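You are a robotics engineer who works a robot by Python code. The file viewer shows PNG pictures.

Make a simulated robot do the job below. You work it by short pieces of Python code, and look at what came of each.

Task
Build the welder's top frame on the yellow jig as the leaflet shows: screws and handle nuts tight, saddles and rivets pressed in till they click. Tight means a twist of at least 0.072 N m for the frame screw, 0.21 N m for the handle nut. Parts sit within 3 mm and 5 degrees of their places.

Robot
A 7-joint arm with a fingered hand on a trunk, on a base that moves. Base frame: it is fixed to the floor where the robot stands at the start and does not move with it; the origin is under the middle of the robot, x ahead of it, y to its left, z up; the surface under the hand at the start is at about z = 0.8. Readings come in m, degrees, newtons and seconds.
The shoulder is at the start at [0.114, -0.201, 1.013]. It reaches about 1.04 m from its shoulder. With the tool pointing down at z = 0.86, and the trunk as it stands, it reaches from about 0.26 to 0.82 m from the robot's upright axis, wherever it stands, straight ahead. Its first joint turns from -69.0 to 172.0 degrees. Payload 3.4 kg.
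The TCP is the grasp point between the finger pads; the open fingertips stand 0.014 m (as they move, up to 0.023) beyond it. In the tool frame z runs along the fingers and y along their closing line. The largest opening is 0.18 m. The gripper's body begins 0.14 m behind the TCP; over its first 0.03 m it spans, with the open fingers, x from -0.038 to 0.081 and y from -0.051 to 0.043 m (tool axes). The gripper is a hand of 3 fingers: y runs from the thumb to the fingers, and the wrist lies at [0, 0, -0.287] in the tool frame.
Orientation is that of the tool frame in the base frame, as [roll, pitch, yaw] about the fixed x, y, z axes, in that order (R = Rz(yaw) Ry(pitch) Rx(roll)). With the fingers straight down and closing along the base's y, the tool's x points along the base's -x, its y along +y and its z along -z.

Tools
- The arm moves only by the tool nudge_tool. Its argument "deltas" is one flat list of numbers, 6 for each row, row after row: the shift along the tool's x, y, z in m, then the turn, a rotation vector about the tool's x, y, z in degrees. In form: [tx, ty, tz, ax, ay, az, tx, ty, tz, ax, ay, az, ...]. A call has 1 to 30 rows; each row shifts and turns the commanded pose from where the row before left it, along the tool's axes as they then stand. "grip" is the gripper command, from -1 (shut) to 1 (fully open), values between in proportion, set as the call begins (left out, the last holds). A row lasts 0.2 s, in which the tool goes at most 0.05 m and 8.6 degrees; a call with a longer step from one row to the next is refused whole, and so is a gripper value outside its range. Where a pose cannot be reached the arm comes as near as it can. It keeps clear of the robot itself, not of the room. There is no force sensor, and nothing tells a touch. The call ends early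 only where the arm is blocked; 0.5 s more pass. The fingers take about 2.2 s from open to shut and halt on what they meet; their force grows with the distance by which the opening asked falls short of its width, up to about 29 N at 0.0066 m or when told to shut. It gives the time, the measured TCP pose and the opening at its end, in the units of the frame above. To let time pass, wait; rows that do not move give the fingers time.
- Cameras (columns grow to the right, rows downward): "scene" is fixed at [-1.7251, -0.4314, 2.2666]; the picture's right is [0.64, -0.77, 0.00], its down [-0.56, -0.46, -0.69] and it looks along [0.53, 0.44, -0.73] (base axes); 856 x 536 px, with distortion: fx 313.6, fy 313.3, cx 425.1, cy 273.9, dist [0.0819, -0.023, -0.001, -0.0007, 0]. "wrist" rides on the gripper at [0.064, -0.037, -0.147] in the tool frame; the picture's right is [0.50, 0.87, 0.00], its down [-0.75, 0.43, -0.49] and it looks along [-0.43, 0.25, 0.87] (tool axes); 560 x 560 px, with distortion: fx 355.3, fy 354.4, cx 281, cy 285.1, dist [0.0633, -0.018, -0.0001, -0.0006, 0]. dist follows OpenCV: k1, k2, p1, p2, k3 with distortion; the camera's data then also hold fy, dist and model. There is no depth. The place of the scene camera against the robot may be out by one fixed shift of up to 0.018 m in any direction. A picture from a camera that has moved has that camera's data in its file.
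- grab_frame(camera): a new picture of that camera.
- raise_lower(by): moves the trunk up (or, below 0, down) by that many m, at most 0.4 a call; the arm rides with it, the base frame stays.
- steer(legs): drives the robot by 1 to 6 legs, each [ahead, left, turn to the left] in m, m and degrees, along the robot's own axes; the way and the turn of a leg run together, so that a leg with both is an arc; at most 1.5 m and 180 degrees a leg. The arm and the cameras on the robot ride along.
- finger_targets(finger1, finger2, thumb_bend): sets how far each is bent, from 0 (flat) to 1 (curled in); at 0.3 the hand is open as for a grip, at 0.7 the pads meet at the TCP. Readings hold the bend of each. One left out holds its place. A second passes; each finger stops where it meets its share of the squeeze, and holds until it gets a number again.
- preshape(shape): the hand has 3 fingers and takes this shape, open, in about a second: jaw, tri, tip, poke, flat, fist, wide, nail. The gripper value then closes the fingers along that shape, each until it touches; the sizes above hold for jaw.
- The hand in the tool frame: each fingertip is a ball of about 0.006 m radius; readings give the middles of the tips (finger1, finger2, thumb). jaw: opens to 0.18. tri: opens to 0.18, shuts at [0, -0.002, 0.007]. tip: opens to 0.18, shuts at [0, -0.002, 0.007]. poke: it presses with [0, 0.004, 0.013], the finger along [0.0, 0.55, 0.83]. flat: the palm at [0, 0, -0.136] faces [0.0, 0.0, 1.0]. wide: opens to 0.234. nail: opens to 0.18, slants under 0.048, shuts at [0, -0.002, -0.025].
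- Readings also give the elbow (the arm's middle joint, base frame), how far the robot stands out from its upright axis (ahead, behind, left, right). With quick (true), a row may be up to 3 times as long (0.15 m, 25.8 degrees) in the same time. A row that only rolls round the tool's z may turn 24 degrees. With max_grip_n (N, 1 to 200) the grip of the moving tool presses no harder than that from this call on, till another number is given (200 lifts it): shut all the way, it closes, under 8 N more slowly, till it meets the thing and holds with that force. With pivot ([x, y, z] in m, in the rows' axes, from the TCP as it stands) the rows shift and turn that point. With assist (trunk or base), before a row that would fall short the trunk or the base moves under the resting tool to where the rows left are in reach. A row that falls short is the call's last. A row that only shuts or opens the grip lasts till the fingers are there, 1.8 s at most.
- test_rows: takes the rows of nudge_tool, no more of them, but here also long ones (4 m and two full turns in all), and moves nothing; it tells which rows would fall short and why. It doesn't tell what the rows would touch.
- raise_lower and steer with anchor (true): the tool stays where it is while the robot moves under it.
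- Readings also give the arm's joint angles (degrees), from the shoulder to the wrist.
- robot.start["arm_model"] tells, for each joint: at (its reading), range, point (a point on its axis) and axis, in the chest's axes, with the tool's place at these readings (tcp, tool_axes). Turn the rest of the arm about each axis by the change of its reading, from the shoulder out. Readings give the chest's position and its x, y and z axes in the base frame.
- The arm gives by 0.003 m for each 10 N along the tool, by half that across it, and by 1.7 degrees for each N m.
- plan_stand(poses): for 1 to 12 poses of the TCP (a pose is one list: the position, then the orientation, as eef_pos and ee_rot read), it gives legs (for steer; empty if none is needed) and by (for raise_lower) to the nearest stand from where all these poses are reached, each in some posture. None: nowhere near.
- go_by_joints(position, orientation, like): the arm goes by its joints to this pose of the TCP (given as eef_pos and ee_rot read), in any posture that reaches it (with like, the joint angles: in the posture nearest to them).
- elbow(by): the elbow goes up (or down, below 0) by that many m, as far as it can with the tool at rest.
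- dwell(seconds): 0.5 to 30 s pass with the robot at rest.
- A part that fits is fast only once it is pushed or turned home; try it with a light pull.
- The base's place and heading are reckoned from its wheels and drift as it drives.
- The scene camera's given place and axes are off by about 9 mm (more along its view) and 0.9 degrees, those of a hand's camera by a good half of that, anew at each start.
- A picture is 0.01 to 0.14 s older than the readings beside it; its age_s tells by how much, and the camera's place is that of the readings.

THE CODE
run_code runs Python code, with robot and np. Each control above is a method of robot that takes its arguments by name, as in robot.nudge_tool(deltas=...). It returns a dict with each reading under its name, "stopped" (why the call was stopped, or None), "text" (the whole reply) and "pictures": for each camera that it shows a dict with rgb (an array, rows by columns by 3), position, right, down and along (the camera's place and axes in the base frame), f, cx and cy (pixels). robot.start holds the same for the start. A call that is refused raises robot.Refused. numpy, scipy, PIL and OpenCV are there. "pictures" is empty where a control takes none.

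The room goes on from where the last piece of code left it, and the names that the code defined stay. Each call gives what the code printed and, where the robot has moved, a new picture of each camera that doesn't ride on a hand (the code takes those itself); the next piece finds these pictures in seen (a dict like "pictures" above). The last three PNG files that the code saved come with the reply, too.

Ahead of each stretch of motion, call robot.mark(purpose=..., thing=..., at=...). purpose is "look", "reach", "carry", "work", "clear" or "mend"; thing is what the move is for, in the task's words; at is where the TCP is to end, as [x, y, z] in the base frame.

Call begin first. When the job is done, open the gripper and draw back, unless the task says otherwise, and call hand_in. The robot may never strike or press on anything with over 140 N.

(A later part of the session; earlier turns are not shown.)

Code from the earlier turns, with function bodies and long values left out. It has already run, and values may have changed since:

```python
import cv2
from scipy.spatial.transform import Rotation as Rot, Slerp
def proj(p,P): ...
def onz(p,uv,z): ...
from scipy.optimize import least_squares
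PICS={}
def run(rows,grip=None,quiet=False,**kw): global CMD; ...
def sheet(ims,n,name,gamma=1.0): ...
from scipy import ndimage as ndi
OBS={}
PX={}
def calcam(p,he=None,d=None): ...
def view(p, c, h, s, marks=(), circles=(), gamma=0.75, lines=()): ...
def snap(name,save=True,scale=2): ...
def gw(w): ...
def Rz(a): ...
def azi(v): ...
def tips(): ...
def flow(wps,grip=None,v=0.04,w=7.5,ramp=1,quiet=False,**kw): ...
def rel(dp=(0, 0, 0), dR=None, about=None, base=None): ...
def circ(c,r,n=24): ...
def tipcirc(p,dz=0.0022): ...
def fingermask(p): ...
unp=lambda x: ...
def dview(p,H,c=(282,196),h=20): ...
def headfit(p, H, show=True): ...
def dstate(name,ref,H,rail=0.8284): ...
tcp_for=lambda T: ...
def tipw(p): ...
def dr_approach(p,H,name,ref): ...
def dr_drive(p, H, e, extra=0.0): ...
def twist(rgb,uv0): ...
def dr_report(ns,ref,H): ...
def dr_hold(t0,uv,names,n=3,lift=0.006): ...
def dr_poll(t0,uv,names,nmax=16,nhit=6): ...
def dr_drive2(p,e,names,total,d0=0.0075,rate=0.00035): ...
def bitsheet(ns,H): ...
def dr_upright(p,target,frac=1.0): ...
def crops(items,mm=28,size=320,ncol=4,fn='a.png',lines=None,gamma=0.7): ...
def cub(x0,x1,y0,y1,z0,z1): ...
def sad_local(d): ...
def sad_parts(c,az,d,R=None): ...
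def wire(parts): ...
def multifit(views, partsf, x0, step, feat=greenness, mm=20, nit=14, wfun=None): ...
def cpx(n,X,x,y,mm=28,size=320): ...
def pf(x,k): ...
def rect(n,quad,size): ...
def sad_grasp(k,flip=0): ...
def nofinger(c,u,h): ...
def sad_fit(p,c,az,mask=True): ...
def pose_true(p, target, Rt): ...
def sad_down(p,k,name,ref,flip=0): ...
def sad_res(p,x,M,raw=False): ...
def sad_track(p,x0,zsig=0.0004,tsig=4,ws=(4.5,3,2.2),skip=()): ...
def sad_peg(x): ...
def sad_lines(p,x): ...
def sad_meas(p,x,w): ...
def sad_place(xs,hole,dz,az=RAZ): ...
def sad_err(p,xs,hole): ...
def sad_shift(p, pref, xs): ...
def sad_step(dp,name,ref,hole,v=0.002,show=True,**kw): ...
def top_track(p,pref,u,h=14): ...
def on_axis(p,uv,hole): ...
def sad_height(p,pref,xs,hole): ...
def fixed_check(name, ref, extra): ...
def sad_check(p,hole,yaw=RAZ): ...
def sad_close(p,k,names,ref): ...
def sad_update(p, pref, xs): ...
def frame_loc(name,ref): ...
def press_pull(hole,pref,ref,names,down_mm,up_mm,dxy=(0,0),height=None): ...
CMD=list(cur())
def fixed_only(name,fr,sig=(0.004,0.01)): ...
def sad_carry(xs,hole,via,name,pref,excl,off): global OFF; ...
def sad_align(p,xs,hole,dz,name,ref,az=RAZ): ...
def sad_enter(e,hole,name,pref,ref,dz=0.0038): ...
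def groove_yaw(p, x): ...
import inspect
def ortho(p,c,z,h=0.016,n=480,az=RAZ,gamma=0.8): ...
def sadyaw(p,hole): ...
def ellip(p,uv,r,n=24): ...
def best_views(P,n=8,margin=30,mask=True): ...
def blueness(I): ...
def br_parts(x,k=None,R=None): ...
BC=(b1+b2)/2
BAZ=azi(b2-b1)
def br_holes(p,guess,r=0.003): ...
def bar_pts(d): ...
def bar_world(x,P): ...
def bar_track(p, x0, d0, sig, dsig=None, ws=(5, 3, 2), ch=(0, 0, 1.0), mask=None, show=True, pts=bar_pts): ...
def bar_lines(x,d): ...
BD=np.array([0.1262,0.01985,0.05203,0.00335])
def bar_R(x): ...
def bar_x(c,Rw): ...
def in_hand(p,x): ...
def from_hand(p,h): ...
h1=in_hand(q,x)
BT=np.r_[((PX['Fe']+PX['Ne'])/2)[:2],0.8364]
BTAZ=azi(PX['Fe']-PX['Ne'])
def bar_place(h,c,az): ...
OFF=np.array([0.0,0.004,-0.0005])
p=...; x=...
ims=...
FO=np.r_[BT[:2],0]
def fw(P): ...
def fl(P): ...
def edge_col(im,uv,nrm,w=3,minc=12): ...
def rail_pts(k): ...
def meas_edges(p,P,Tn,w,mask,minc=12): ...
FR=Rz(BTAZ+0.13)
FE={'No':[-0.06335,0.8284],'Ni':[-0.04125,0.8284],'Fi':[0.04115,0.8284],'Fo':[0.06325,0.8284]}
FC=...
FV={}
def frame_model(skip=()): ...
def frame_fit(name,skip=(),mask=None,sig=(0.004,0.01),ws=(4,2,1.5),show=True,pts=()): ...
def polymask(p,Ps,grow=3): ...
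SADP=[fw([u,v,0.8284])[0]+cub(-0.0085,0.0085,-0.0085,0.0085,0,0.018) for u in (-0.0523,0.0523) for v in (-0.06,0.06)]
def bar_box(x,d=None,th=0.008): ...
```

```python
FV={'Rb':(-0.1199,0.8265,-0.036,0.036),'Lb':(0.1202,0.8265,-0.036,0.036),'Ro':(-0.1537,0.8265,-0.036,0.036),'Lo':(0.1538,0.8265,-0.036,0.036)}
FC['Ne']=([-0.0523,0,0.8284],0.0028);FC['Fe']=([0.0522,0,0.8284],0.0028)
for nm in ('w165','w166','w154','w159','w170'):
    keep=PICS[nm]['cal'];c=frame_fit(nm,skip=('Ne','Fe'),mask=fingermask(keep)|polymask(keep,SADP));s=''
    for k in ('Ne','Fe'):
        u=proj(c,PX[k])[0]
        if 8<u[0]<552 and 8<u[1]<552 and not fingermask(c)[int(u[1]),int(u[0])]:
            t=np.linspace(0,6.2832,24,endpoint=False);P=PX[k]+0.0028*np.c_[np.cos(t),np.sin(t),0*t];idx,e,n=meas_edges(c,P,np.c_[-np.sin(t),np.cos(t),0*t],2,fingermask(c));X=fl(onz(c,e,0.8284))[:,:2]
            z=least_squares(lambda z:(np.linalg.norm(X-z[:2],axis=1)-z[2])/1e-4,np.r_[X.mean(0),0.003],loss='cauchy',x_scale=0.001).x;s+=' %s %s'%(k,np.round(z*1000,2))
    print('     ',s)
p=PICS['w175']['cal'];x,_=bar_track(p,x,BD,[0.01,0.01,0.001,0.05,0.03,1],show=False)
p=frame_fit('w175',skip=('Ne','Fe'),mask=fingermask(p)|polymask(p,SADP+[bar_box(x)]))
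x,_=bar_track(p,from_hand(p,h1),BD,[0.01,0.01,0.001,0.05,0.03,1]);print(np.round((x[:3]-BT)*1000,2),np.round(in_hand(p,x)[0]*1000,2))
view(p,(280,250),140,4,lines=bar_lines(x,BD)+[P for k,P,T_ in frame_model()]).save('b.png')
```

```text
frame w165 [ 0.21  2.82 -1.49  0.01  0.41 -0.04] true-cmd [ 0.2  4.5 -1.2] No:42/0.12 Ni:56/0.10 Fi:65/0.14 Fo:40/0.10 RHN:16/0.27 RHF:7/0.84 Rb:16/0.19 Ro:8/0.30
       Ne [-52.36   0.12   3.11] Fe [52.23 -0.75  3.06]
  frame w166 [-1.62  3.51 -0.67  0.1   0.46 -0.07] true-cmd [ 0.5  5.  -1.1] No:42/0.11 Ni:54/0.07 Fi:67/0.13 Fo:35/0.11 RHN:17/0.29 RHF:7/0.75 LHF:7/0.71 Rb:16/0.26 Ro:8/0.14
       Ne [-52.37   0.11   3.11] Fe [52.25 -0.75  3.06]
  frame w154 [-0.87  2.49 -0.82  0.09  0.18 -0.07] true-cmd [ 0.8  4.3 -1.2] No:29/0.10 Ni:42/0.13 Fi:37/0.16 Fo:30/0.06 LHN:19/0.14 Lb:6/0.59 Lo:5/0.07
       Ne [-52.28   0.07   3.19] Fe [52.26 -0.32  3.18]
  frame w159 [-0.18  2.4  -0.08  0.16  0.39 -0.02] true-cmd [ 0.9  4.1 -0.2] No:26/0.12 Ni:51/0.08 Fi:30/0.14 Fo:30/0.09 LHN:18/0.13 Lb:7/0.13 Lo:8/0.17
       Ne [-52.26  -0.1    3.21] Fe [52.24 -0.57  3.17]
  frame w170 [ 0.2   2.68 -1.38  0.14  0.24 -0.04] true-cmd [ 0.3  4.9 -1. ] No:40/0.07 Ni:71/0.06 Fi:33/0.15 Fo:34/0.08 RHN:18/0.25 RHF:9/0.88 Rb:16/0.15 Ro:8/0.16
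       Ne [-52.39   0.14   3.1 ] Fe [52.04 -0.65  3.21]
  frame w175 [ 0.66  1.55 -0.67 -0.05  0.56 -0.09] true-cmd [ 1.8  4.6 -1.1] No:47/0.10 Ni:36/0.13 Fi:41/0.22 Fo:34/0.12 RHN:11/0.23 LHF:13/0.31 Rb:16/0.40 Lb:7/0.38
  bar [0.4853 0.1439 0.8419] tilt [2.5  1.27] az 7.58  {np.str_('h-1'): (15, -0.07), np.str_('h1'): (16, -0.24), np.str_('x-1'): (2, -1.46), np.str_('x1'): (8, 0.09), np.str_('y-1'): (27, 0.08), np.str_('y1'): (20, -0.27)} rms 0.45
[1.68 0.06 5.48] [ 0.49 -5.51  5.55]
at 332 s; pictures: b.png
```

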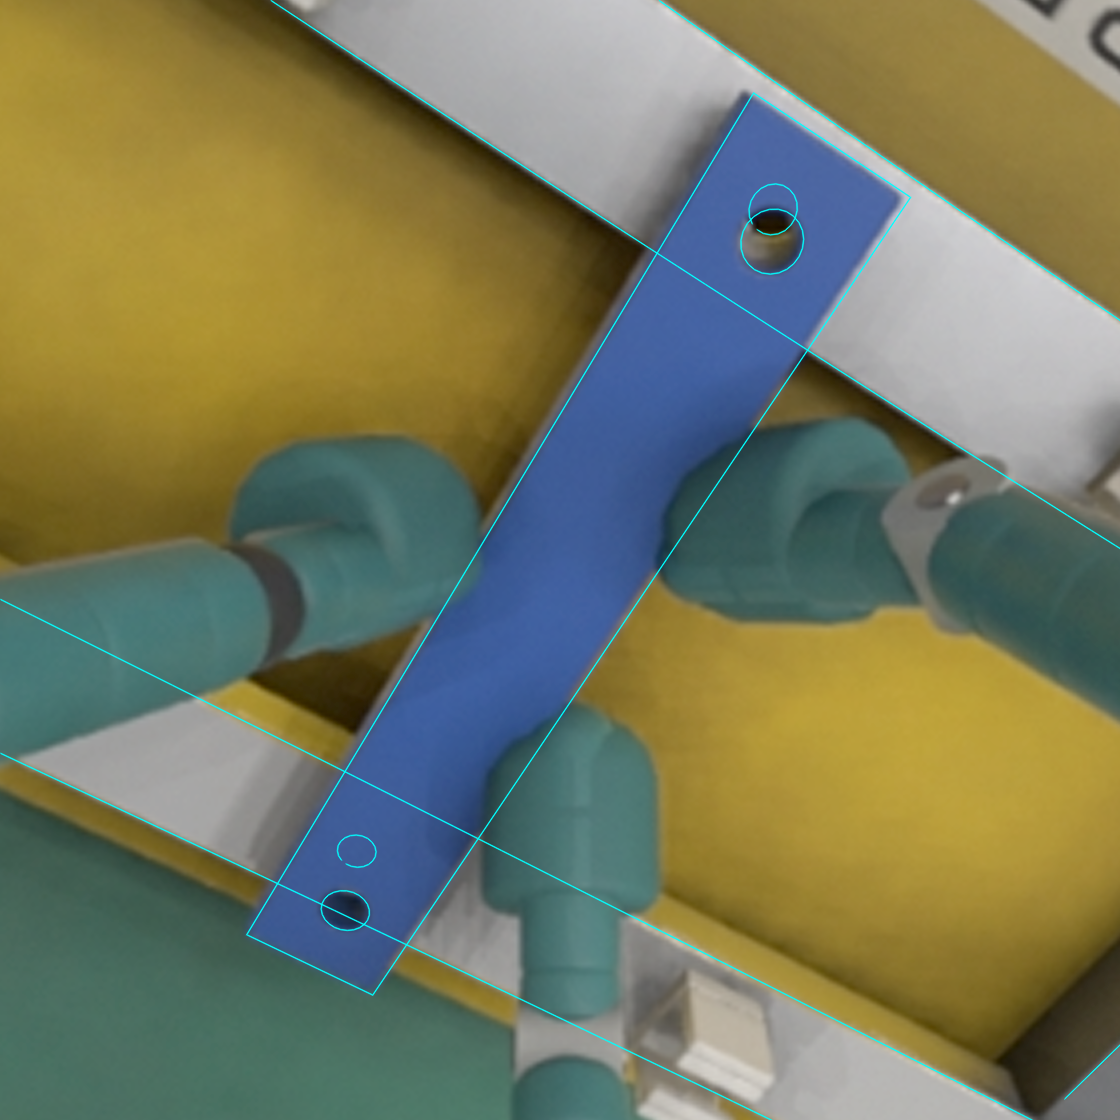

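```python
FC['Ne']=([-0.05233,0.00007,0.8284],0.00315);FC['Fe']=([0.05222,-0.00058,0.8284],0.00315)
HNe=fw(FC['Ne'][0])[0];HFe=fw(FC['Fe'][0])[0];BT=np.r_[((HNe+HFe)/2)[:2],0.8364];BTAZ2=azi(HFe-HNe);print(BT,BTAZ2)
src=inspect.getsource(bar_track).replace("e,ok=edge_search(g,u[v],n[v],w,6)","e,ok=edge_col(p['rgb'].astype(float),u[v],n[v],w-0.7,8) if ch is None else edge_search(g,u[v],n[v],w,6)").replace("g=p['rgb'].astype(float)@np.array(ch);","g=None if ch is None else p['rgb'].astype(float)@np.array(ch);").replace("ch=(0,0,1.)","ch=None").replace("{k:(int","{str(k):(int")
exec(src)
x_,BD2=bar_track(PICS['w172']['cal'],np.r_[BC,0,0,np.radians(BAZ)],BD,[0.01,0.01,1e-5,1e-5,1e-5,1],dsig=[0.01]*4)
def br_report(p,x):
    H=bar_world(x,np.array([[-BD[2],0,-0.008],[BD[2],0,-0.008]]));print('  holes - rail holes (u,v,z): near',np.round((H[0]-HNe)@FR*1000,2),'far',np.round((H[1]-HFe)@FR*1000,2),'in hand',np.round(in_hand(p,x)[0]*1000,2))
for ch in (None,(-0.8,-0.2,1.0)):
    x,_=bar_track(p,from_hand(p,h1),BD,[0.01,0.01,0.001,0.05,0.03,1],ch=ch);br_report(p,x)
x,_=bar_track(p,from_hand(p,h1),BD,[0.01,0.01,0.001,0.05,0.03,1])
view(p,(280,250),140,4,lines=bar_lines(x,BD)+[P for k,P,T_ in frame_model()]).save('b.png')
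```

```text
[0.4836 0.1436 0.8364] 6.225923486365758
  bar [ 0.7234 -0.1849  0.8075] tilt [-0.  0.] az 6.64 [126.19  19.77  52.06   3.37] {'h-1': (16, 0.09), 'h1': (16, -0.1), 'x-1': (8, -0.05), 'x1': (8, 0.12), 'y-1': (40, -0.02), 'y1': (32, 0.02)} rms 0.15
  bar [0.4855 0.1438 0.8411] tilt [0.79 0.81] az 7.49  {'h-1': (16, 0.17), 'h1': (16, -0.14), 'x-1': (8, -0.03), 'x1': (8, 0.14), 'y-1': (24, -0.09), 'y1': (20, 0.05)} rms 0.41
  holes - rail holes (u,v,z): near [ 2.07 -1.04  5.47] far [1.55 1.27 3.99] in hand [ 0.27 -5.61  6.3 ]
  bar [0.4856 0.1438 0.8409] tilt [2.34 0.77] az 7.54  {'h-1': (16, -0.25), 'h1': (16, 0.03), 'x-1': (8, 0.02), 'x1': (8, 0.08), 'y-1': (31, -0.06), 'y1': (20, -0.09)} rms 0.22
  holes - rail holes (u,v,z): near [ 2.13 -0.92  5.22] far [1.62 1.49 3.82] in hand [ 0.2  -5.66  6.52]
  bar [0.4855 0.1438 0.8411] tilt [0.79 0.81] az 7.49  {'h-1': (16, 0.17), 'h1': (16, -0.14), 'x-1': (8, -0.03), 'x1': (8, 0.14), 'y-1': (24, -0.09), 'y1': (20, 0.05)} rms 0.41
at 332 s; pictures: b.png
```

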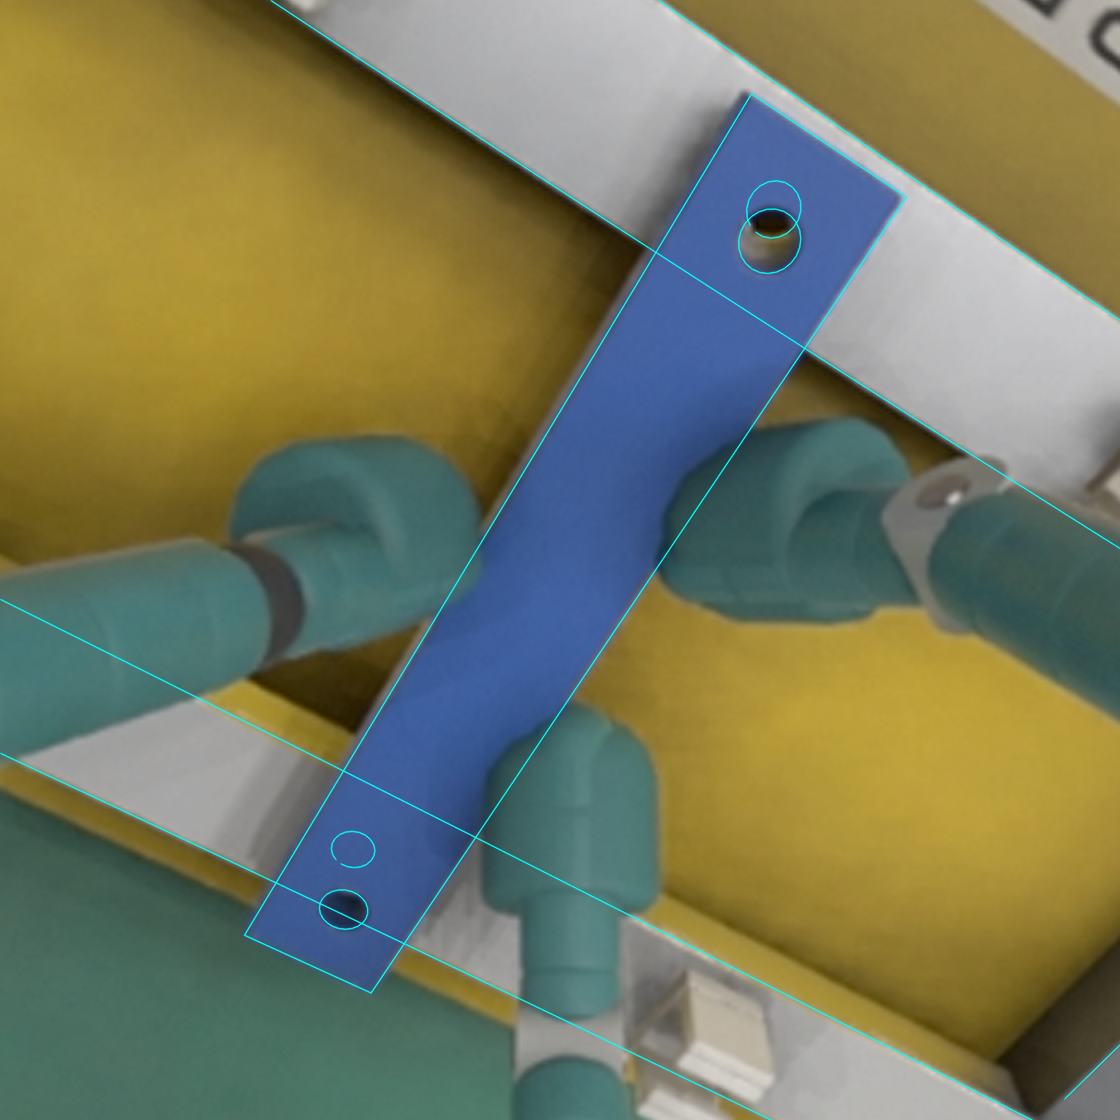

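```python
def bar_move(p,x,c,az,level=True,v=0.002):
    a,R=p['pose'];Rw=bar_R(x)
    dR=Rz(az)@Rot.from_rotvec([x[3],0,0]).as_matrix()@Rw.T if level else Rz(az-np.degrees(x[5]))
    a2=np.array(c)+dR@(a-x[:3]);flow([(CMD[0]+OFF+(a2-a),dR@CMD[1],v)],ramp=0,quiet=True)
def br_look(name,ref,h,zfix=None):
    p=snap(name,False);q=PICS[ref];a0,R0=q['pose'];d=np.r_[q['cal']['pose'][0]-a0,Rot.from_matrix(q['cal']['pose'][1]@R0.T).as_rotvec()];p=PICS[name]['cal']=calcam(PICS[name],None,d)
    x=from_hand(p,h);p=frame_fit(name,skip=('Ne','Fe'),mask=fingermask(p)|polymask(p,SADP+[bar_box(x)],4),ws=(6,3,1.5))
    x,_=bar_track(p,from_hand(p,h),BD,[0.01,0.01,0.001,0.03,0.03,1],ch=(-0.8,-0.2,1.0));br_report(p,x)
    view(p,(280,250),140,4,lines=bar_lines(x,BD)+[P for k,P,T_ in frame_model()]).save('b.png');return p,x
BD=BD2*np.r_[1.0045,1.0045,1.0045,1.0]
x,_=bar_track(p,x,BD,[0.01,0.01,0.003,0.03,0.03,1],ch=(-0.8,-0.2,1.0));br_report(p,x);h2=in_hand(p,x)
bar_move(p,x,BT+[0,0,0.0013],BTAZ2);p,x=br_look('w176','w175',h2)
```

```text
bar [0.4858 0.1439 0.8404] tilt [2.76 1.  ] az 7.58  {'h-1': (16, -0.3), 'h1': (16, 0.03), 'x-1': (8, 0.03), 'x1': (8, 0.06), 'y-1': (31, -0.06), 'y1': (20, -0.13)} rms 0.23
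  holes - rail holes (u,v,z): near [ 2.12 -0.82  4.95] far [2.11 1.7  3.12] in hand [-0.09 -5.55  6.99]
w176 pose [0.4824 0.1469 0.8445] yaw 6.76 tilt [-0.39 -1.48] | meas-cmd [ 1.3  2.3 -1.2] [-0.42  0.21  0.04]
  frame w176 [ 0.59  2.08  0.1   0.07  0.33 -0.08] true-cmd [ 1.9  4.3 -1.1] No:45/0.15 Ni:35/0.15 Fi:38/0.18 Fo:33/0.10 RHN:8/0.29 LHF:10/0.35 Rb:16/0.32 Lb:6/0.60
  bar [0.4835 0.1433 0.8378] tilt [ 2.54 -0.16] az 6.46  {'h-1': (16, -0.35), 'h1': (16, 0.01), 'x-1': (8, -0.03), 'x1': (8, 0.03), 'y-1': (31, -0.04), 'y1': (20, -0.02)} rms 0.22
  holes - rail holes (u,v,z): near [-0.07 -0.12  1.29] far [-0.04  0.29  1.57] in hand [ 0.05 -5.56  6.9 ]
at 333 s; pictures: scene, b.png
```

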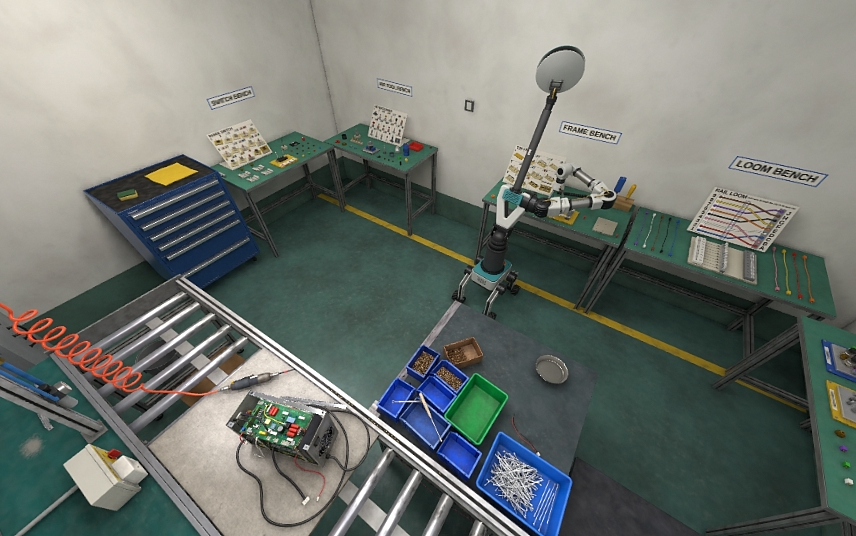

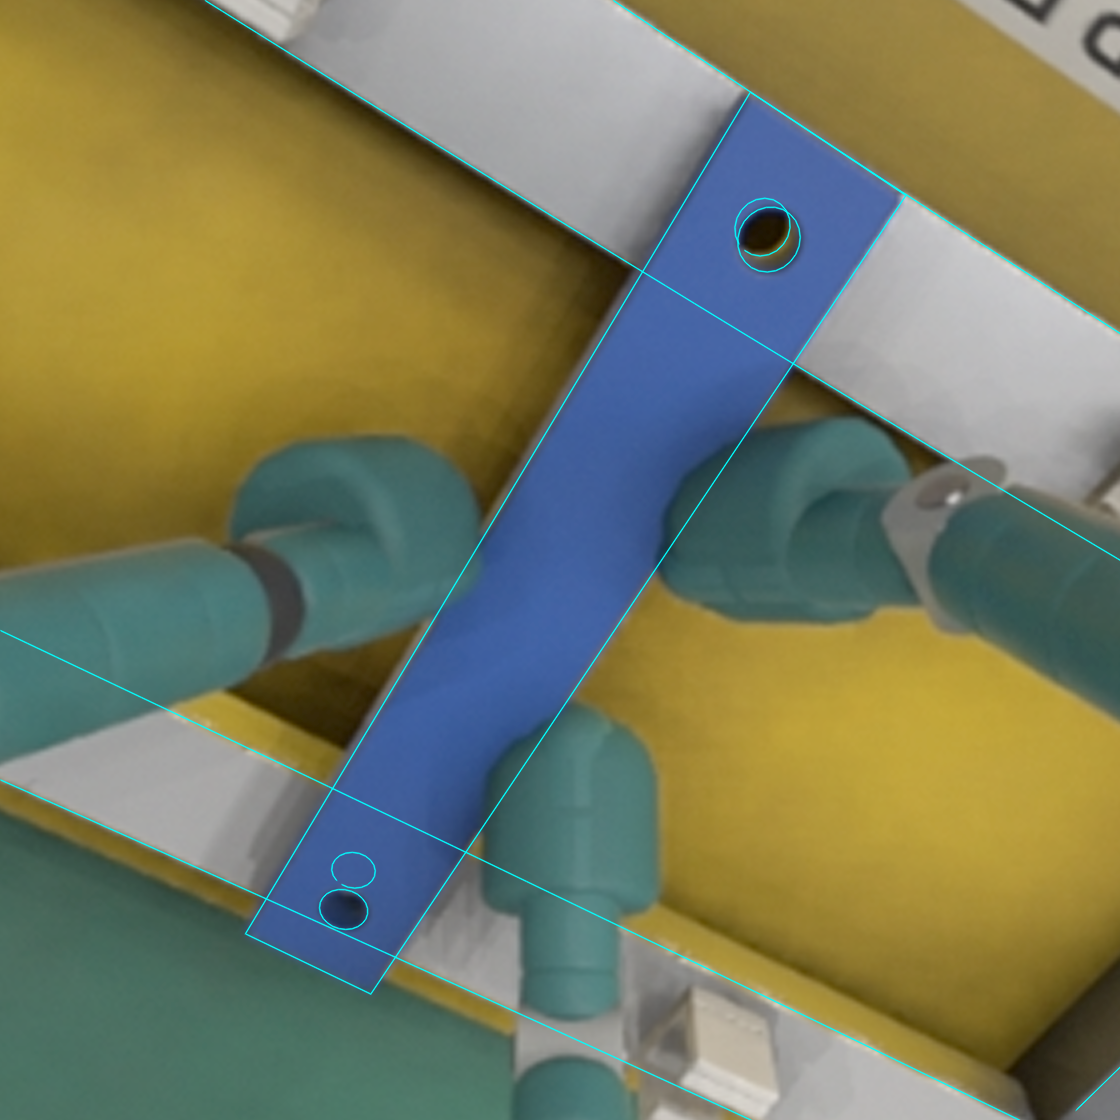

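```python
h2=in_hand(p,x)
pp,RR=rel((0,0.0001,-0.0021));flow([(pp,RR,0.0012)],ramp=0,quiet=True);p,x=br_look('w177','w176',h2)
```

```text
w177 pose [0.4807 0.1469 0.8434] yaw 6.67 tilt [-0.4  -1.46] | meas-cmd [-0.4  2.1 -0.2] [-0.4   0.22 -0.05]
  frame w177 [ 1.87  2.54  0.04  0.07  0.29 -0.  ] true-cmd [ 1.4  4.6 -0.2] No:49/0.14 Ni:38/0.15 Fi:39/0.17 Fo:34/0.05 RHN:6/0.42 LHF:7/0.31 Rb:16/0.30 Lb:6/0.62
  bar [0.4828 0.1447 0.8371] tilt [-3.26  0.5 ] az 5.75  {'h-1': (16, -0.3), 'h1': (16, -0.06), 'x-1': (8, -0.05), 'x1': (8, 0.06), 'y-1': (30, -0.05), 'y1': (19, 0.06)} rms 0.20
  holes - rail holes (u,v,z): near [-0.74  1.22  1.16] far [-0.73  0.32  0.24] in hand [ 0.22 -4.53  6.45]
at 334 s; pictures: scene, b.png
```

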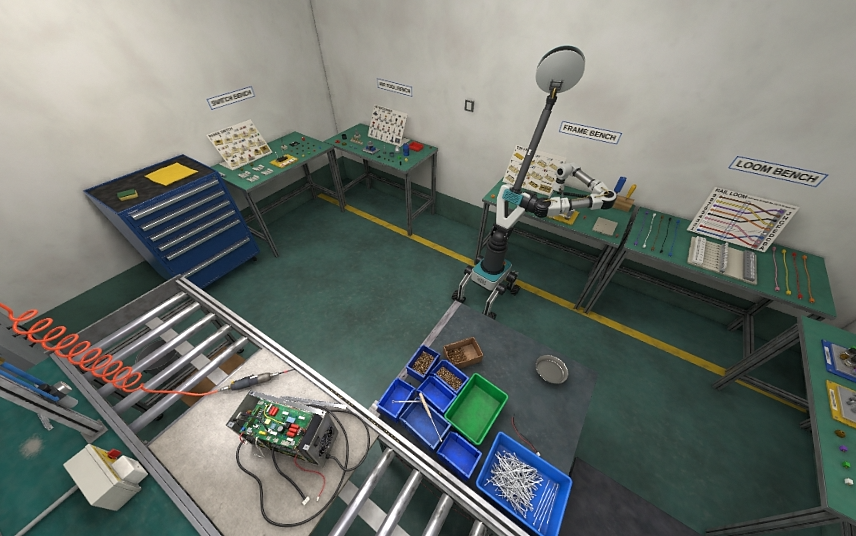

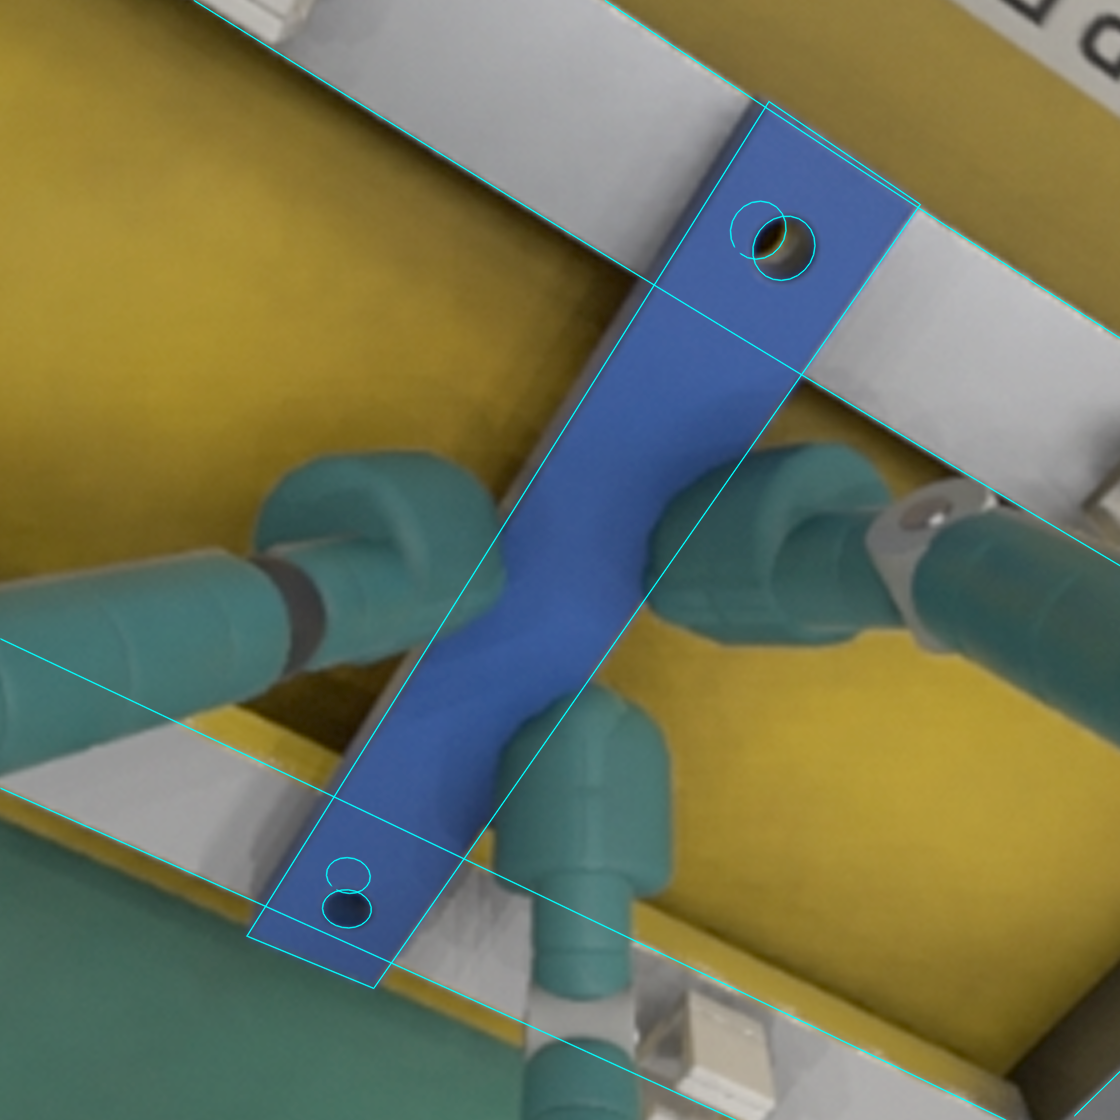

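```python
tips();print(np.round(PICS['w176']['tips']*1000,1).tolist())
for rs in (0.03,0.3):
    x2,_=bar_track(p,x,BD,[0.01,0.01,0.003,rs,0.03,1],ch=(-0.8,-0.2,1.0));br_report(p,x2)
sheet([view(PICS['w176']['cal'],(280,250),130,3,circles=tipcirc(PICS['w176']['cal'])),view(p,(280,250),130,3,circles=tipcirc(p),lines=wire([bar_box(x2)]))],2,'a.png')
sheet([view(c,(330,170),40,9) for c in (PICS['w176']['cal'],p)]+[view(c,(230,335),40,9) for c in (PICS['w176']['cal'],p)],2,'b.png')
```

```text
tips [[13.4, 9.3, 5.3], [-11.4, 8.1, 6.0], [-0.5, -15.7, 6.6]] bend [0.66, 0.67, 0.65] w 0.0243
[[16.9, 9.1, 5.7], [-15.1, 8.4, 5.9], [0.1, -19.2, 6.6]]
  bar [0.4828 0.1447 0.8372] tilt [-3.41  0.56] az 5.76  {'h-1': (16, -0.3), 'h1': (16, -0.06), 'x-1': (8, -0.04), 'x1': (8, 0.04), 'y-1': (30, -0.05), 'y1': (19, 0.06)} rms 0.20
  holes - rail holes (u,v,z): near [-0.76  1.18  1.28] far [-0.74  0.3   0.26] in hand [ 0.23 -4.54  6.38]
  bar [0.4828 0.1447 0.8372] tilt [-3.42  0.56] az 5.76  {'h-1': (16, -0.3), 'h1': (16, -0.06), 'x-1': (8, -0.04), 'x1': (8, 0.04), 'y-1': (30, -0.05), 'y1': (19, 0.06)} rms 0.20
  holes - rail holes (u,v,z): near [-0.76  1.17  1.29] far [-0.74  0.3   0.26] in hand [ 0.23 -4.54  6.38]
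at 334 s; pictures: a.png, b.png
```

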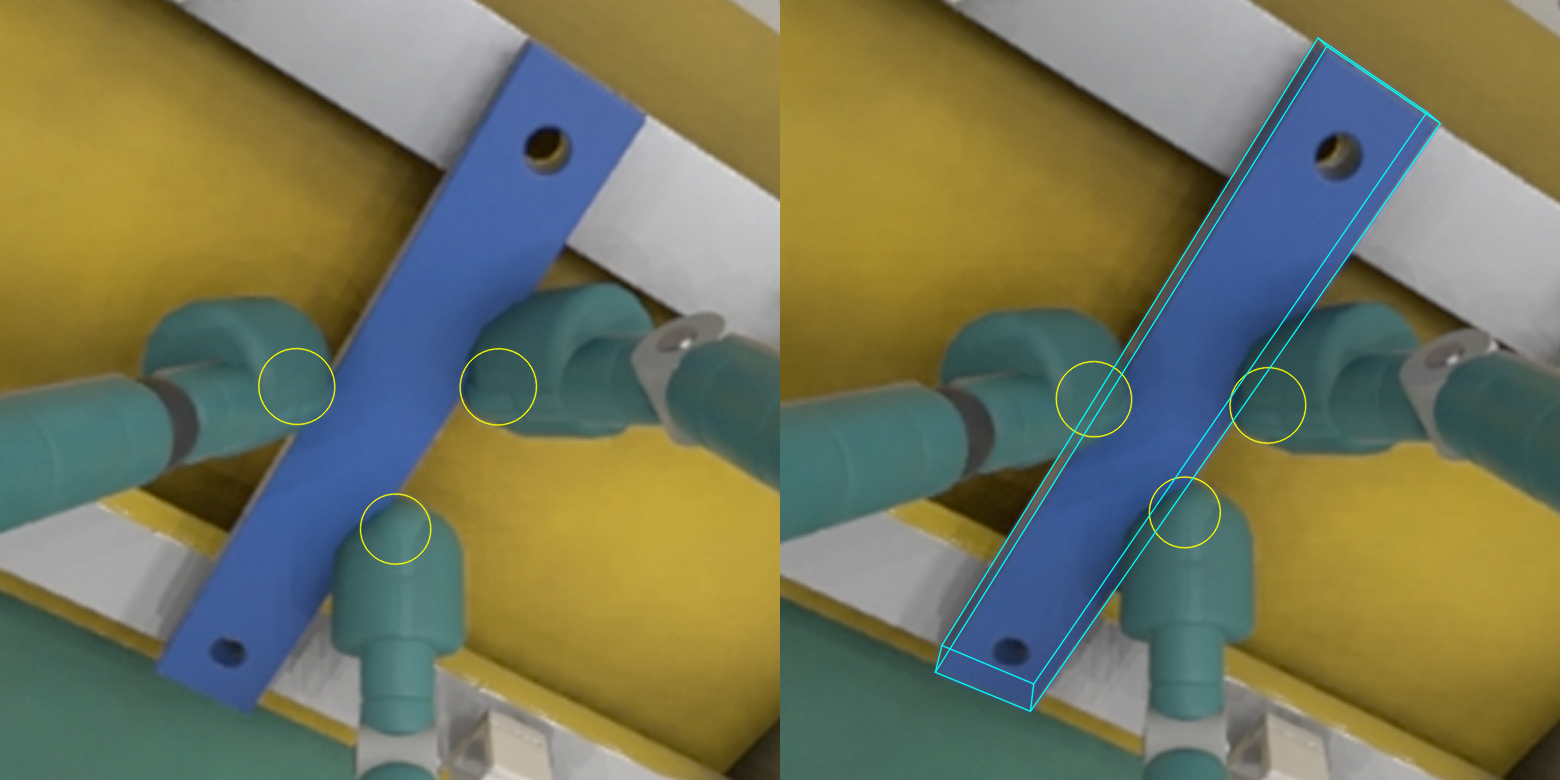

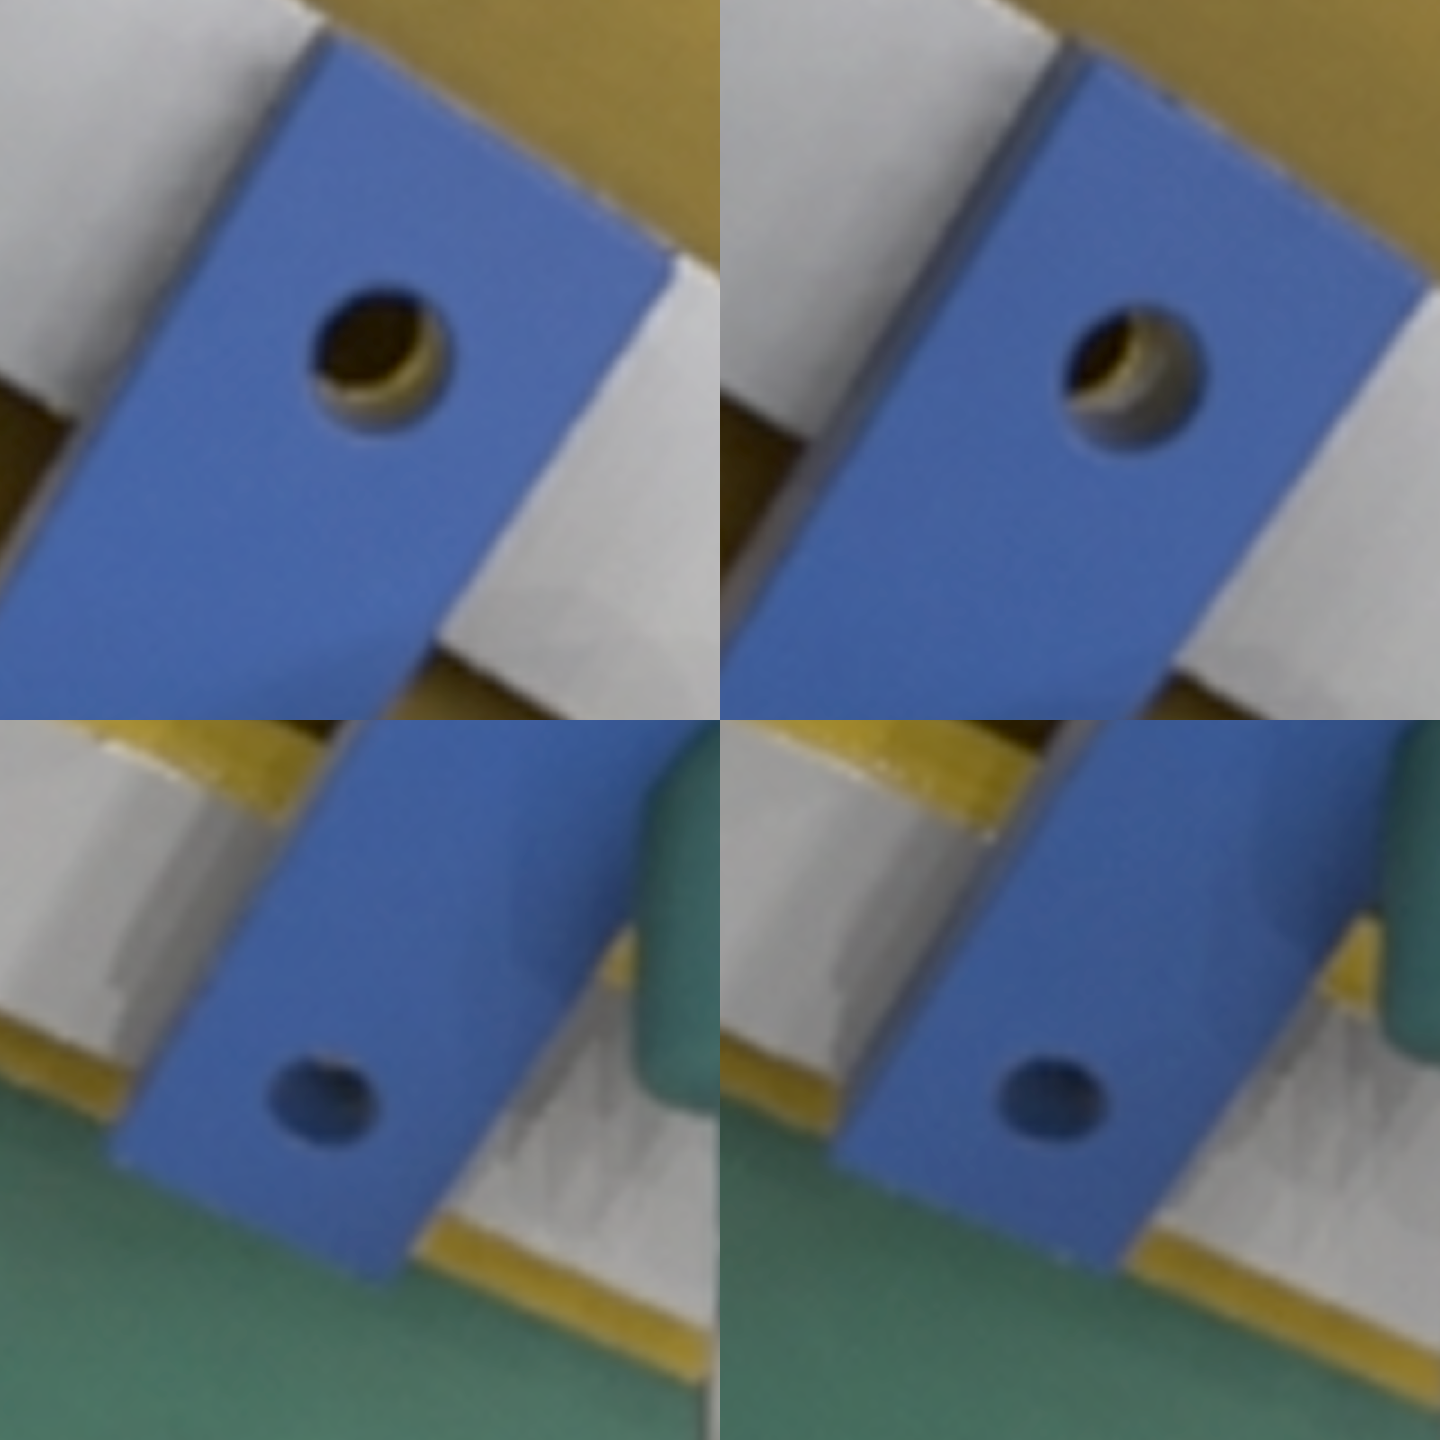

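```python
h2=in_hand(p,x2);a,R=p['pose']
dR=Rz(0.48);sh=FR@np.array([0.0008,-0.0008,0.0002]);a2=x2[:3]+sh+dR@(a-x2[:3])
flow([(CMD[0]+OFF+(a2-a),dR@CMD[1],0.001)],ramp=0,quiet=True);tips();p,x=br_look('w178','w177',h2)
```

```text
tips [[12.5, 9.3, 5.1], [-11.4, 9.1, 4.5], [-0.5, -15.7, 6.6]] bend [0.66, 0.67, 0.65] w 0.025
w178 pose [0.4831 0.1448 0.8429] yaw 6.70 tilt [-0.42 -1.45] | meas-cmd [ 1.1  0.8 -0.9] [-0.39  0.24 -0.5 ]
  frame w178 [ 0.4   3.36 -0.26  0.07  0.07 -0.04] true-cmd [ 1.5  4.1 -1.2] No:35/0.09 Ni:43/0.09 Fi:34/0.19 Fo:32/0.08 RHN:7/0.48 Rb:16/0.19 Lb:5/1.06
  bar [0.4837 0.1432 0.8367] tilt [-1.7   0.39] az 5.80  {'h-1': (16, -0.41), 'h1': (16, -0.0), 'x-1': (8, -0.05), 'x1': (8, 0.01), 'y-1': (30, -0.03), 'y1': (22, 0.02)} rms 0.24
  holes - rail holes (u,v,z): near [ 0.04 -0.22  0.65] far [ 0.06 -1.   -0.06] in hand [ 0.3  -4.83  6.05]
at 335 s; pictures: scene, b.png
```

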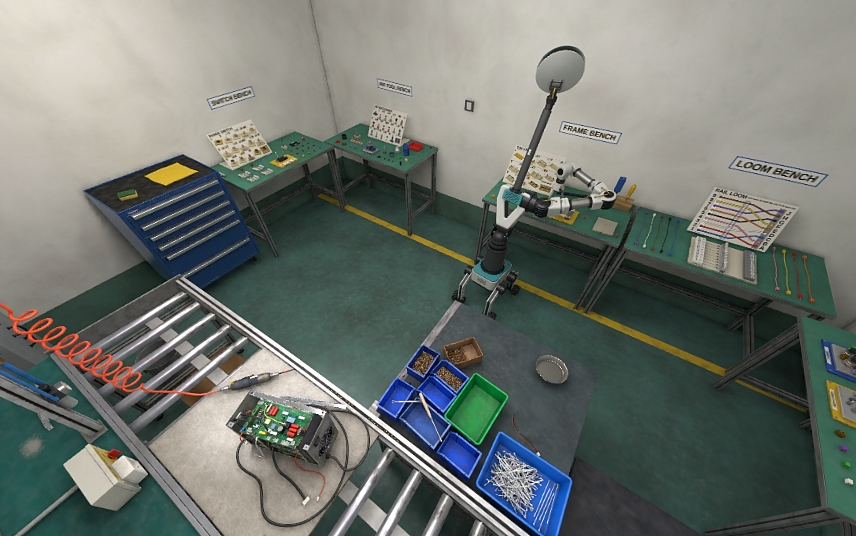

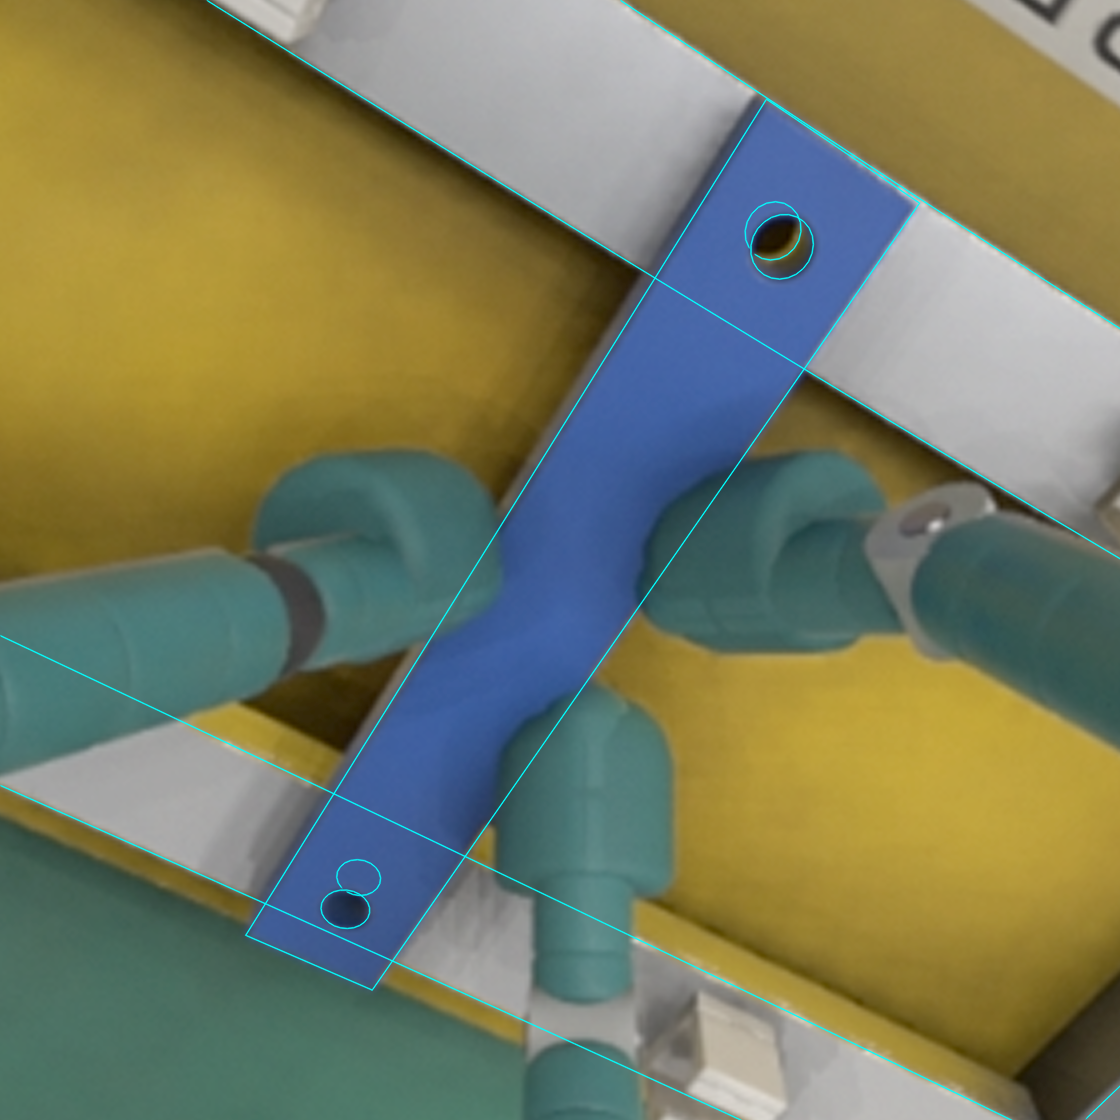

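```python
h2=in_hand(p,x);a,R=p['pose']
dR=Rz(0.42);piv=np.r_[HNe[:2],a[2]];a2=piv+FR@np.array([0,0.0001,0])+dR@(a-piv)
flow([(CMD[0]+OFF+(a2-a),dR@CMD[1],0.001)],ramp=0,quiet=True);tips();p,x=br_look('w179','w178',h2)
```

```text
tips [[12.5, 9.3, 5.1], [-11.4, 9.1, 4.5], [-0.5, -15.7, 6.6]] bend [0.66, 0.67, 0.65] w 0.025
w179 pose [0.482  0.1463 0.8443] yaw 7.32 tilt [-0.27 -1.26] | meas-cmd [0.1 1.7 0.5] [-0.2  0.1 -0.3]
  frame w179 [ 1.29  2.96 -0.5   0.08  0.35 -0.03] true-cmd [ 1.4  4.7 -0.1] No:49/0.14 Ni:38/0.13 Fi:36/0.17 Fo:32/0.08 RHN:7/0.31 LHF:7/0.39 Rb:16/0.29 Lb:6/0.70
  bar [0.4835 0.1444 0.8375] tilt [-1.01  0.16] az 7.26  {'h-1': (16, -0.29), 'h1': (16, 0.0), 'x-1': (8, -0.02), 'x1': (8, -0.04), 'y-1': (30, -0.04), 'y1': (20, 0.01)} rms 0.23
  holes - rail holes (u,v,z): near [-0.04 -0.28  1.21] far [-0.02  1.6   0.91] in hand [ 0.36 -4.71  6.4 ]
at 336 s; pictures: scene, b.png
```

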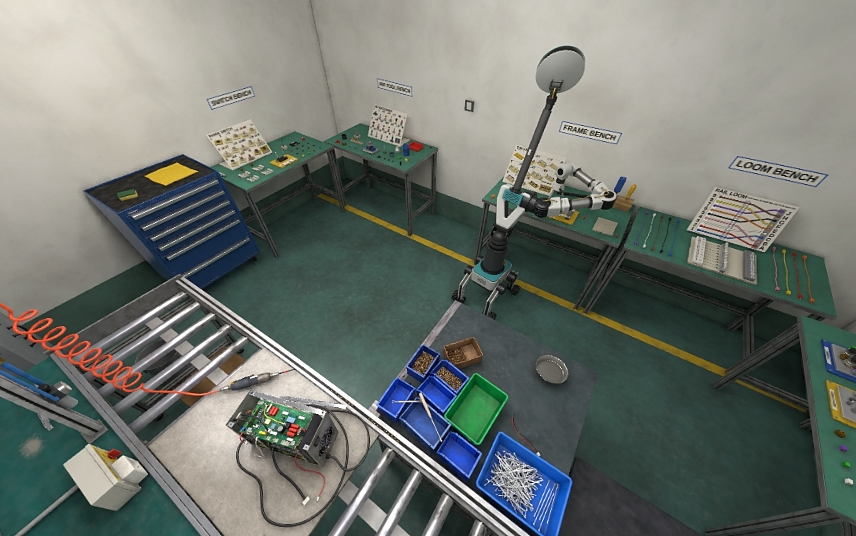

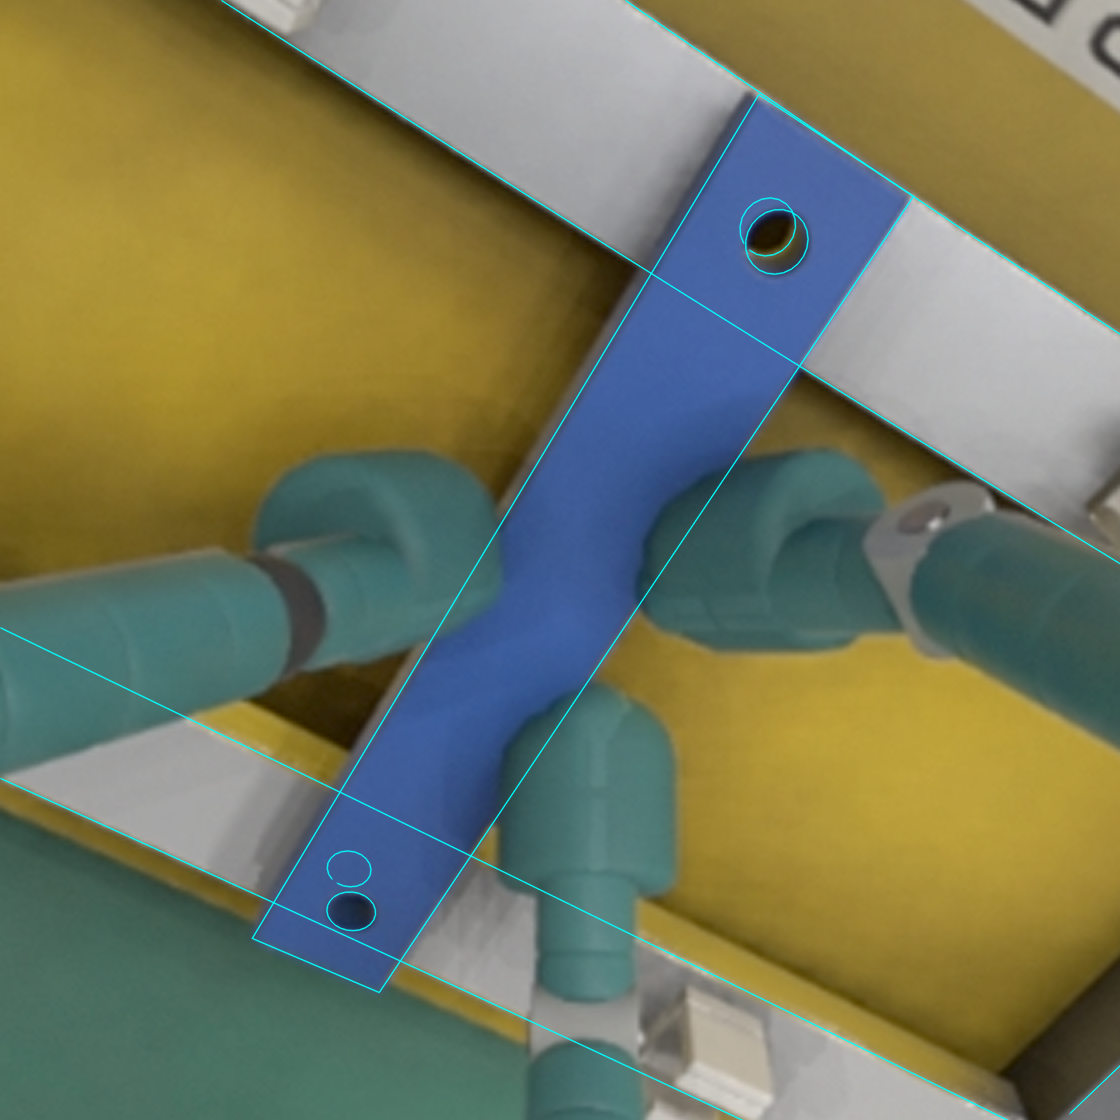

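```python
h2=in_hand(p,x);a,R=p['pose']
dR=Rz(-0.7);piv=np.r_[HNe[:2],a[2]];a2=piv+FR@np.array([0,0.0001,-0.0008])+dR@(a-piv)
flow([(CMD[0]+OFF+(a2-a),dR@CMD[1],0.001)],ramp=0,quiet=True);tips();p,x=br_look('w180','w179',h2)
robot.mark(purpose='clear',thing='brace',at=[float(v) for v in p['pose'][0]])
h2=in_hand(p,x);run(np.zeros((1,6)),grip=gw(0.042));tips();p,x=br_look('w181','w180',h2)
```

```text
tips [[11.8, 8.6, 4.1], [-9.4, 9.0, 4.8], [0.1, -14.7, 5.4]] bend [0.67, 0.67, 0.65] w 0.0236
w180 pose [0.4834 0.1462 0.8439] yaw 6.92 tilt [-0.06 -1.66] | meas-cmd [1.4 2.2 0.9] [-0.6  -0.11  0.  ]
  frame w180 [ 0.15  2.33 -1.11  0.14  0.07 -0.08] true-cmd [ 1.5  4.5 -0.2] No:38/0.11 Ni:41/0.09 Fi:34/0.18 Fo:35/0.07 RHN:7/0.39 Rb:16/0.18 Lb:5/1.25
  bar [0.4836 0.1442 0.837 ] tilt [-4.07  0.37] az 7.54  {'h-1': (16, -0.26), 'h1': (16, -0.07), 'x-1': (8, -0.06), 'x1': (8, 0.05), 'y-1': (29, -0.02), 'y1': (19, 0.01)} rms 0.21
  holes - rail holes (u,v,z): near [-0.01 -1.19  0.95] far [0.   1.19 0.27] in hand [ 0.46 -4.22  5.91]
t 337.8 pos [0.4826, 0.1452, 0.8431] rot [-178.5, -0.3, -173.1] w 0.041 q [127.5, 57.0, -91.0, 125.4, -73.8, 97.5, 152.3] stop None
   meas-cmd mm [0.6 1.2 0.1] deg [-0.46 -0.06 -0.01]
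   tips [[23.2, 13.9, 7.9], [-23.0, 12.7, 6.8], [0.3, -27.3, 6.5]] bend [0.61, 0.61, 0.61] w 0.041
w181 pose [0.4835 0.1462 0.8434] yaw 6.89 tilt [-0.07 -1.66] | meas-cmd [1.5 2.2 0.4] [-0.6  -0.11 -0.03]
  frame w181 [ 0.1   2.65 -0.63  0.05  0.53 -0.13] true-cmd [ 1.6  4.8 -0.3] No:42/0.16 Ni:24/0.17 Fi:37/0.21 Fo:31/0.09 RHN:7/0.30 LHF:20/0.16 Rb:16/0.37 Lb:9/0.28
  bar [0.4835 0.1442 0.8371] tilt [0.65 0.88] az 7.47  {'h-1': (16, -0.34), 'h1': (16, -0.02), 'x-1': (8, -0.04), 'x1': (8, 0.07), 'y-1': (40, -0.04), 'y1': (24, -0.05)} rms 0.22
  holes - rail holes (u,v,z): near [-0.11 -0.43  1.49] far [-0.11  1.84 -0.13] in hand [ 0.52 -4.44  5.81]
at 338 s; pictures: scene, b.png
```

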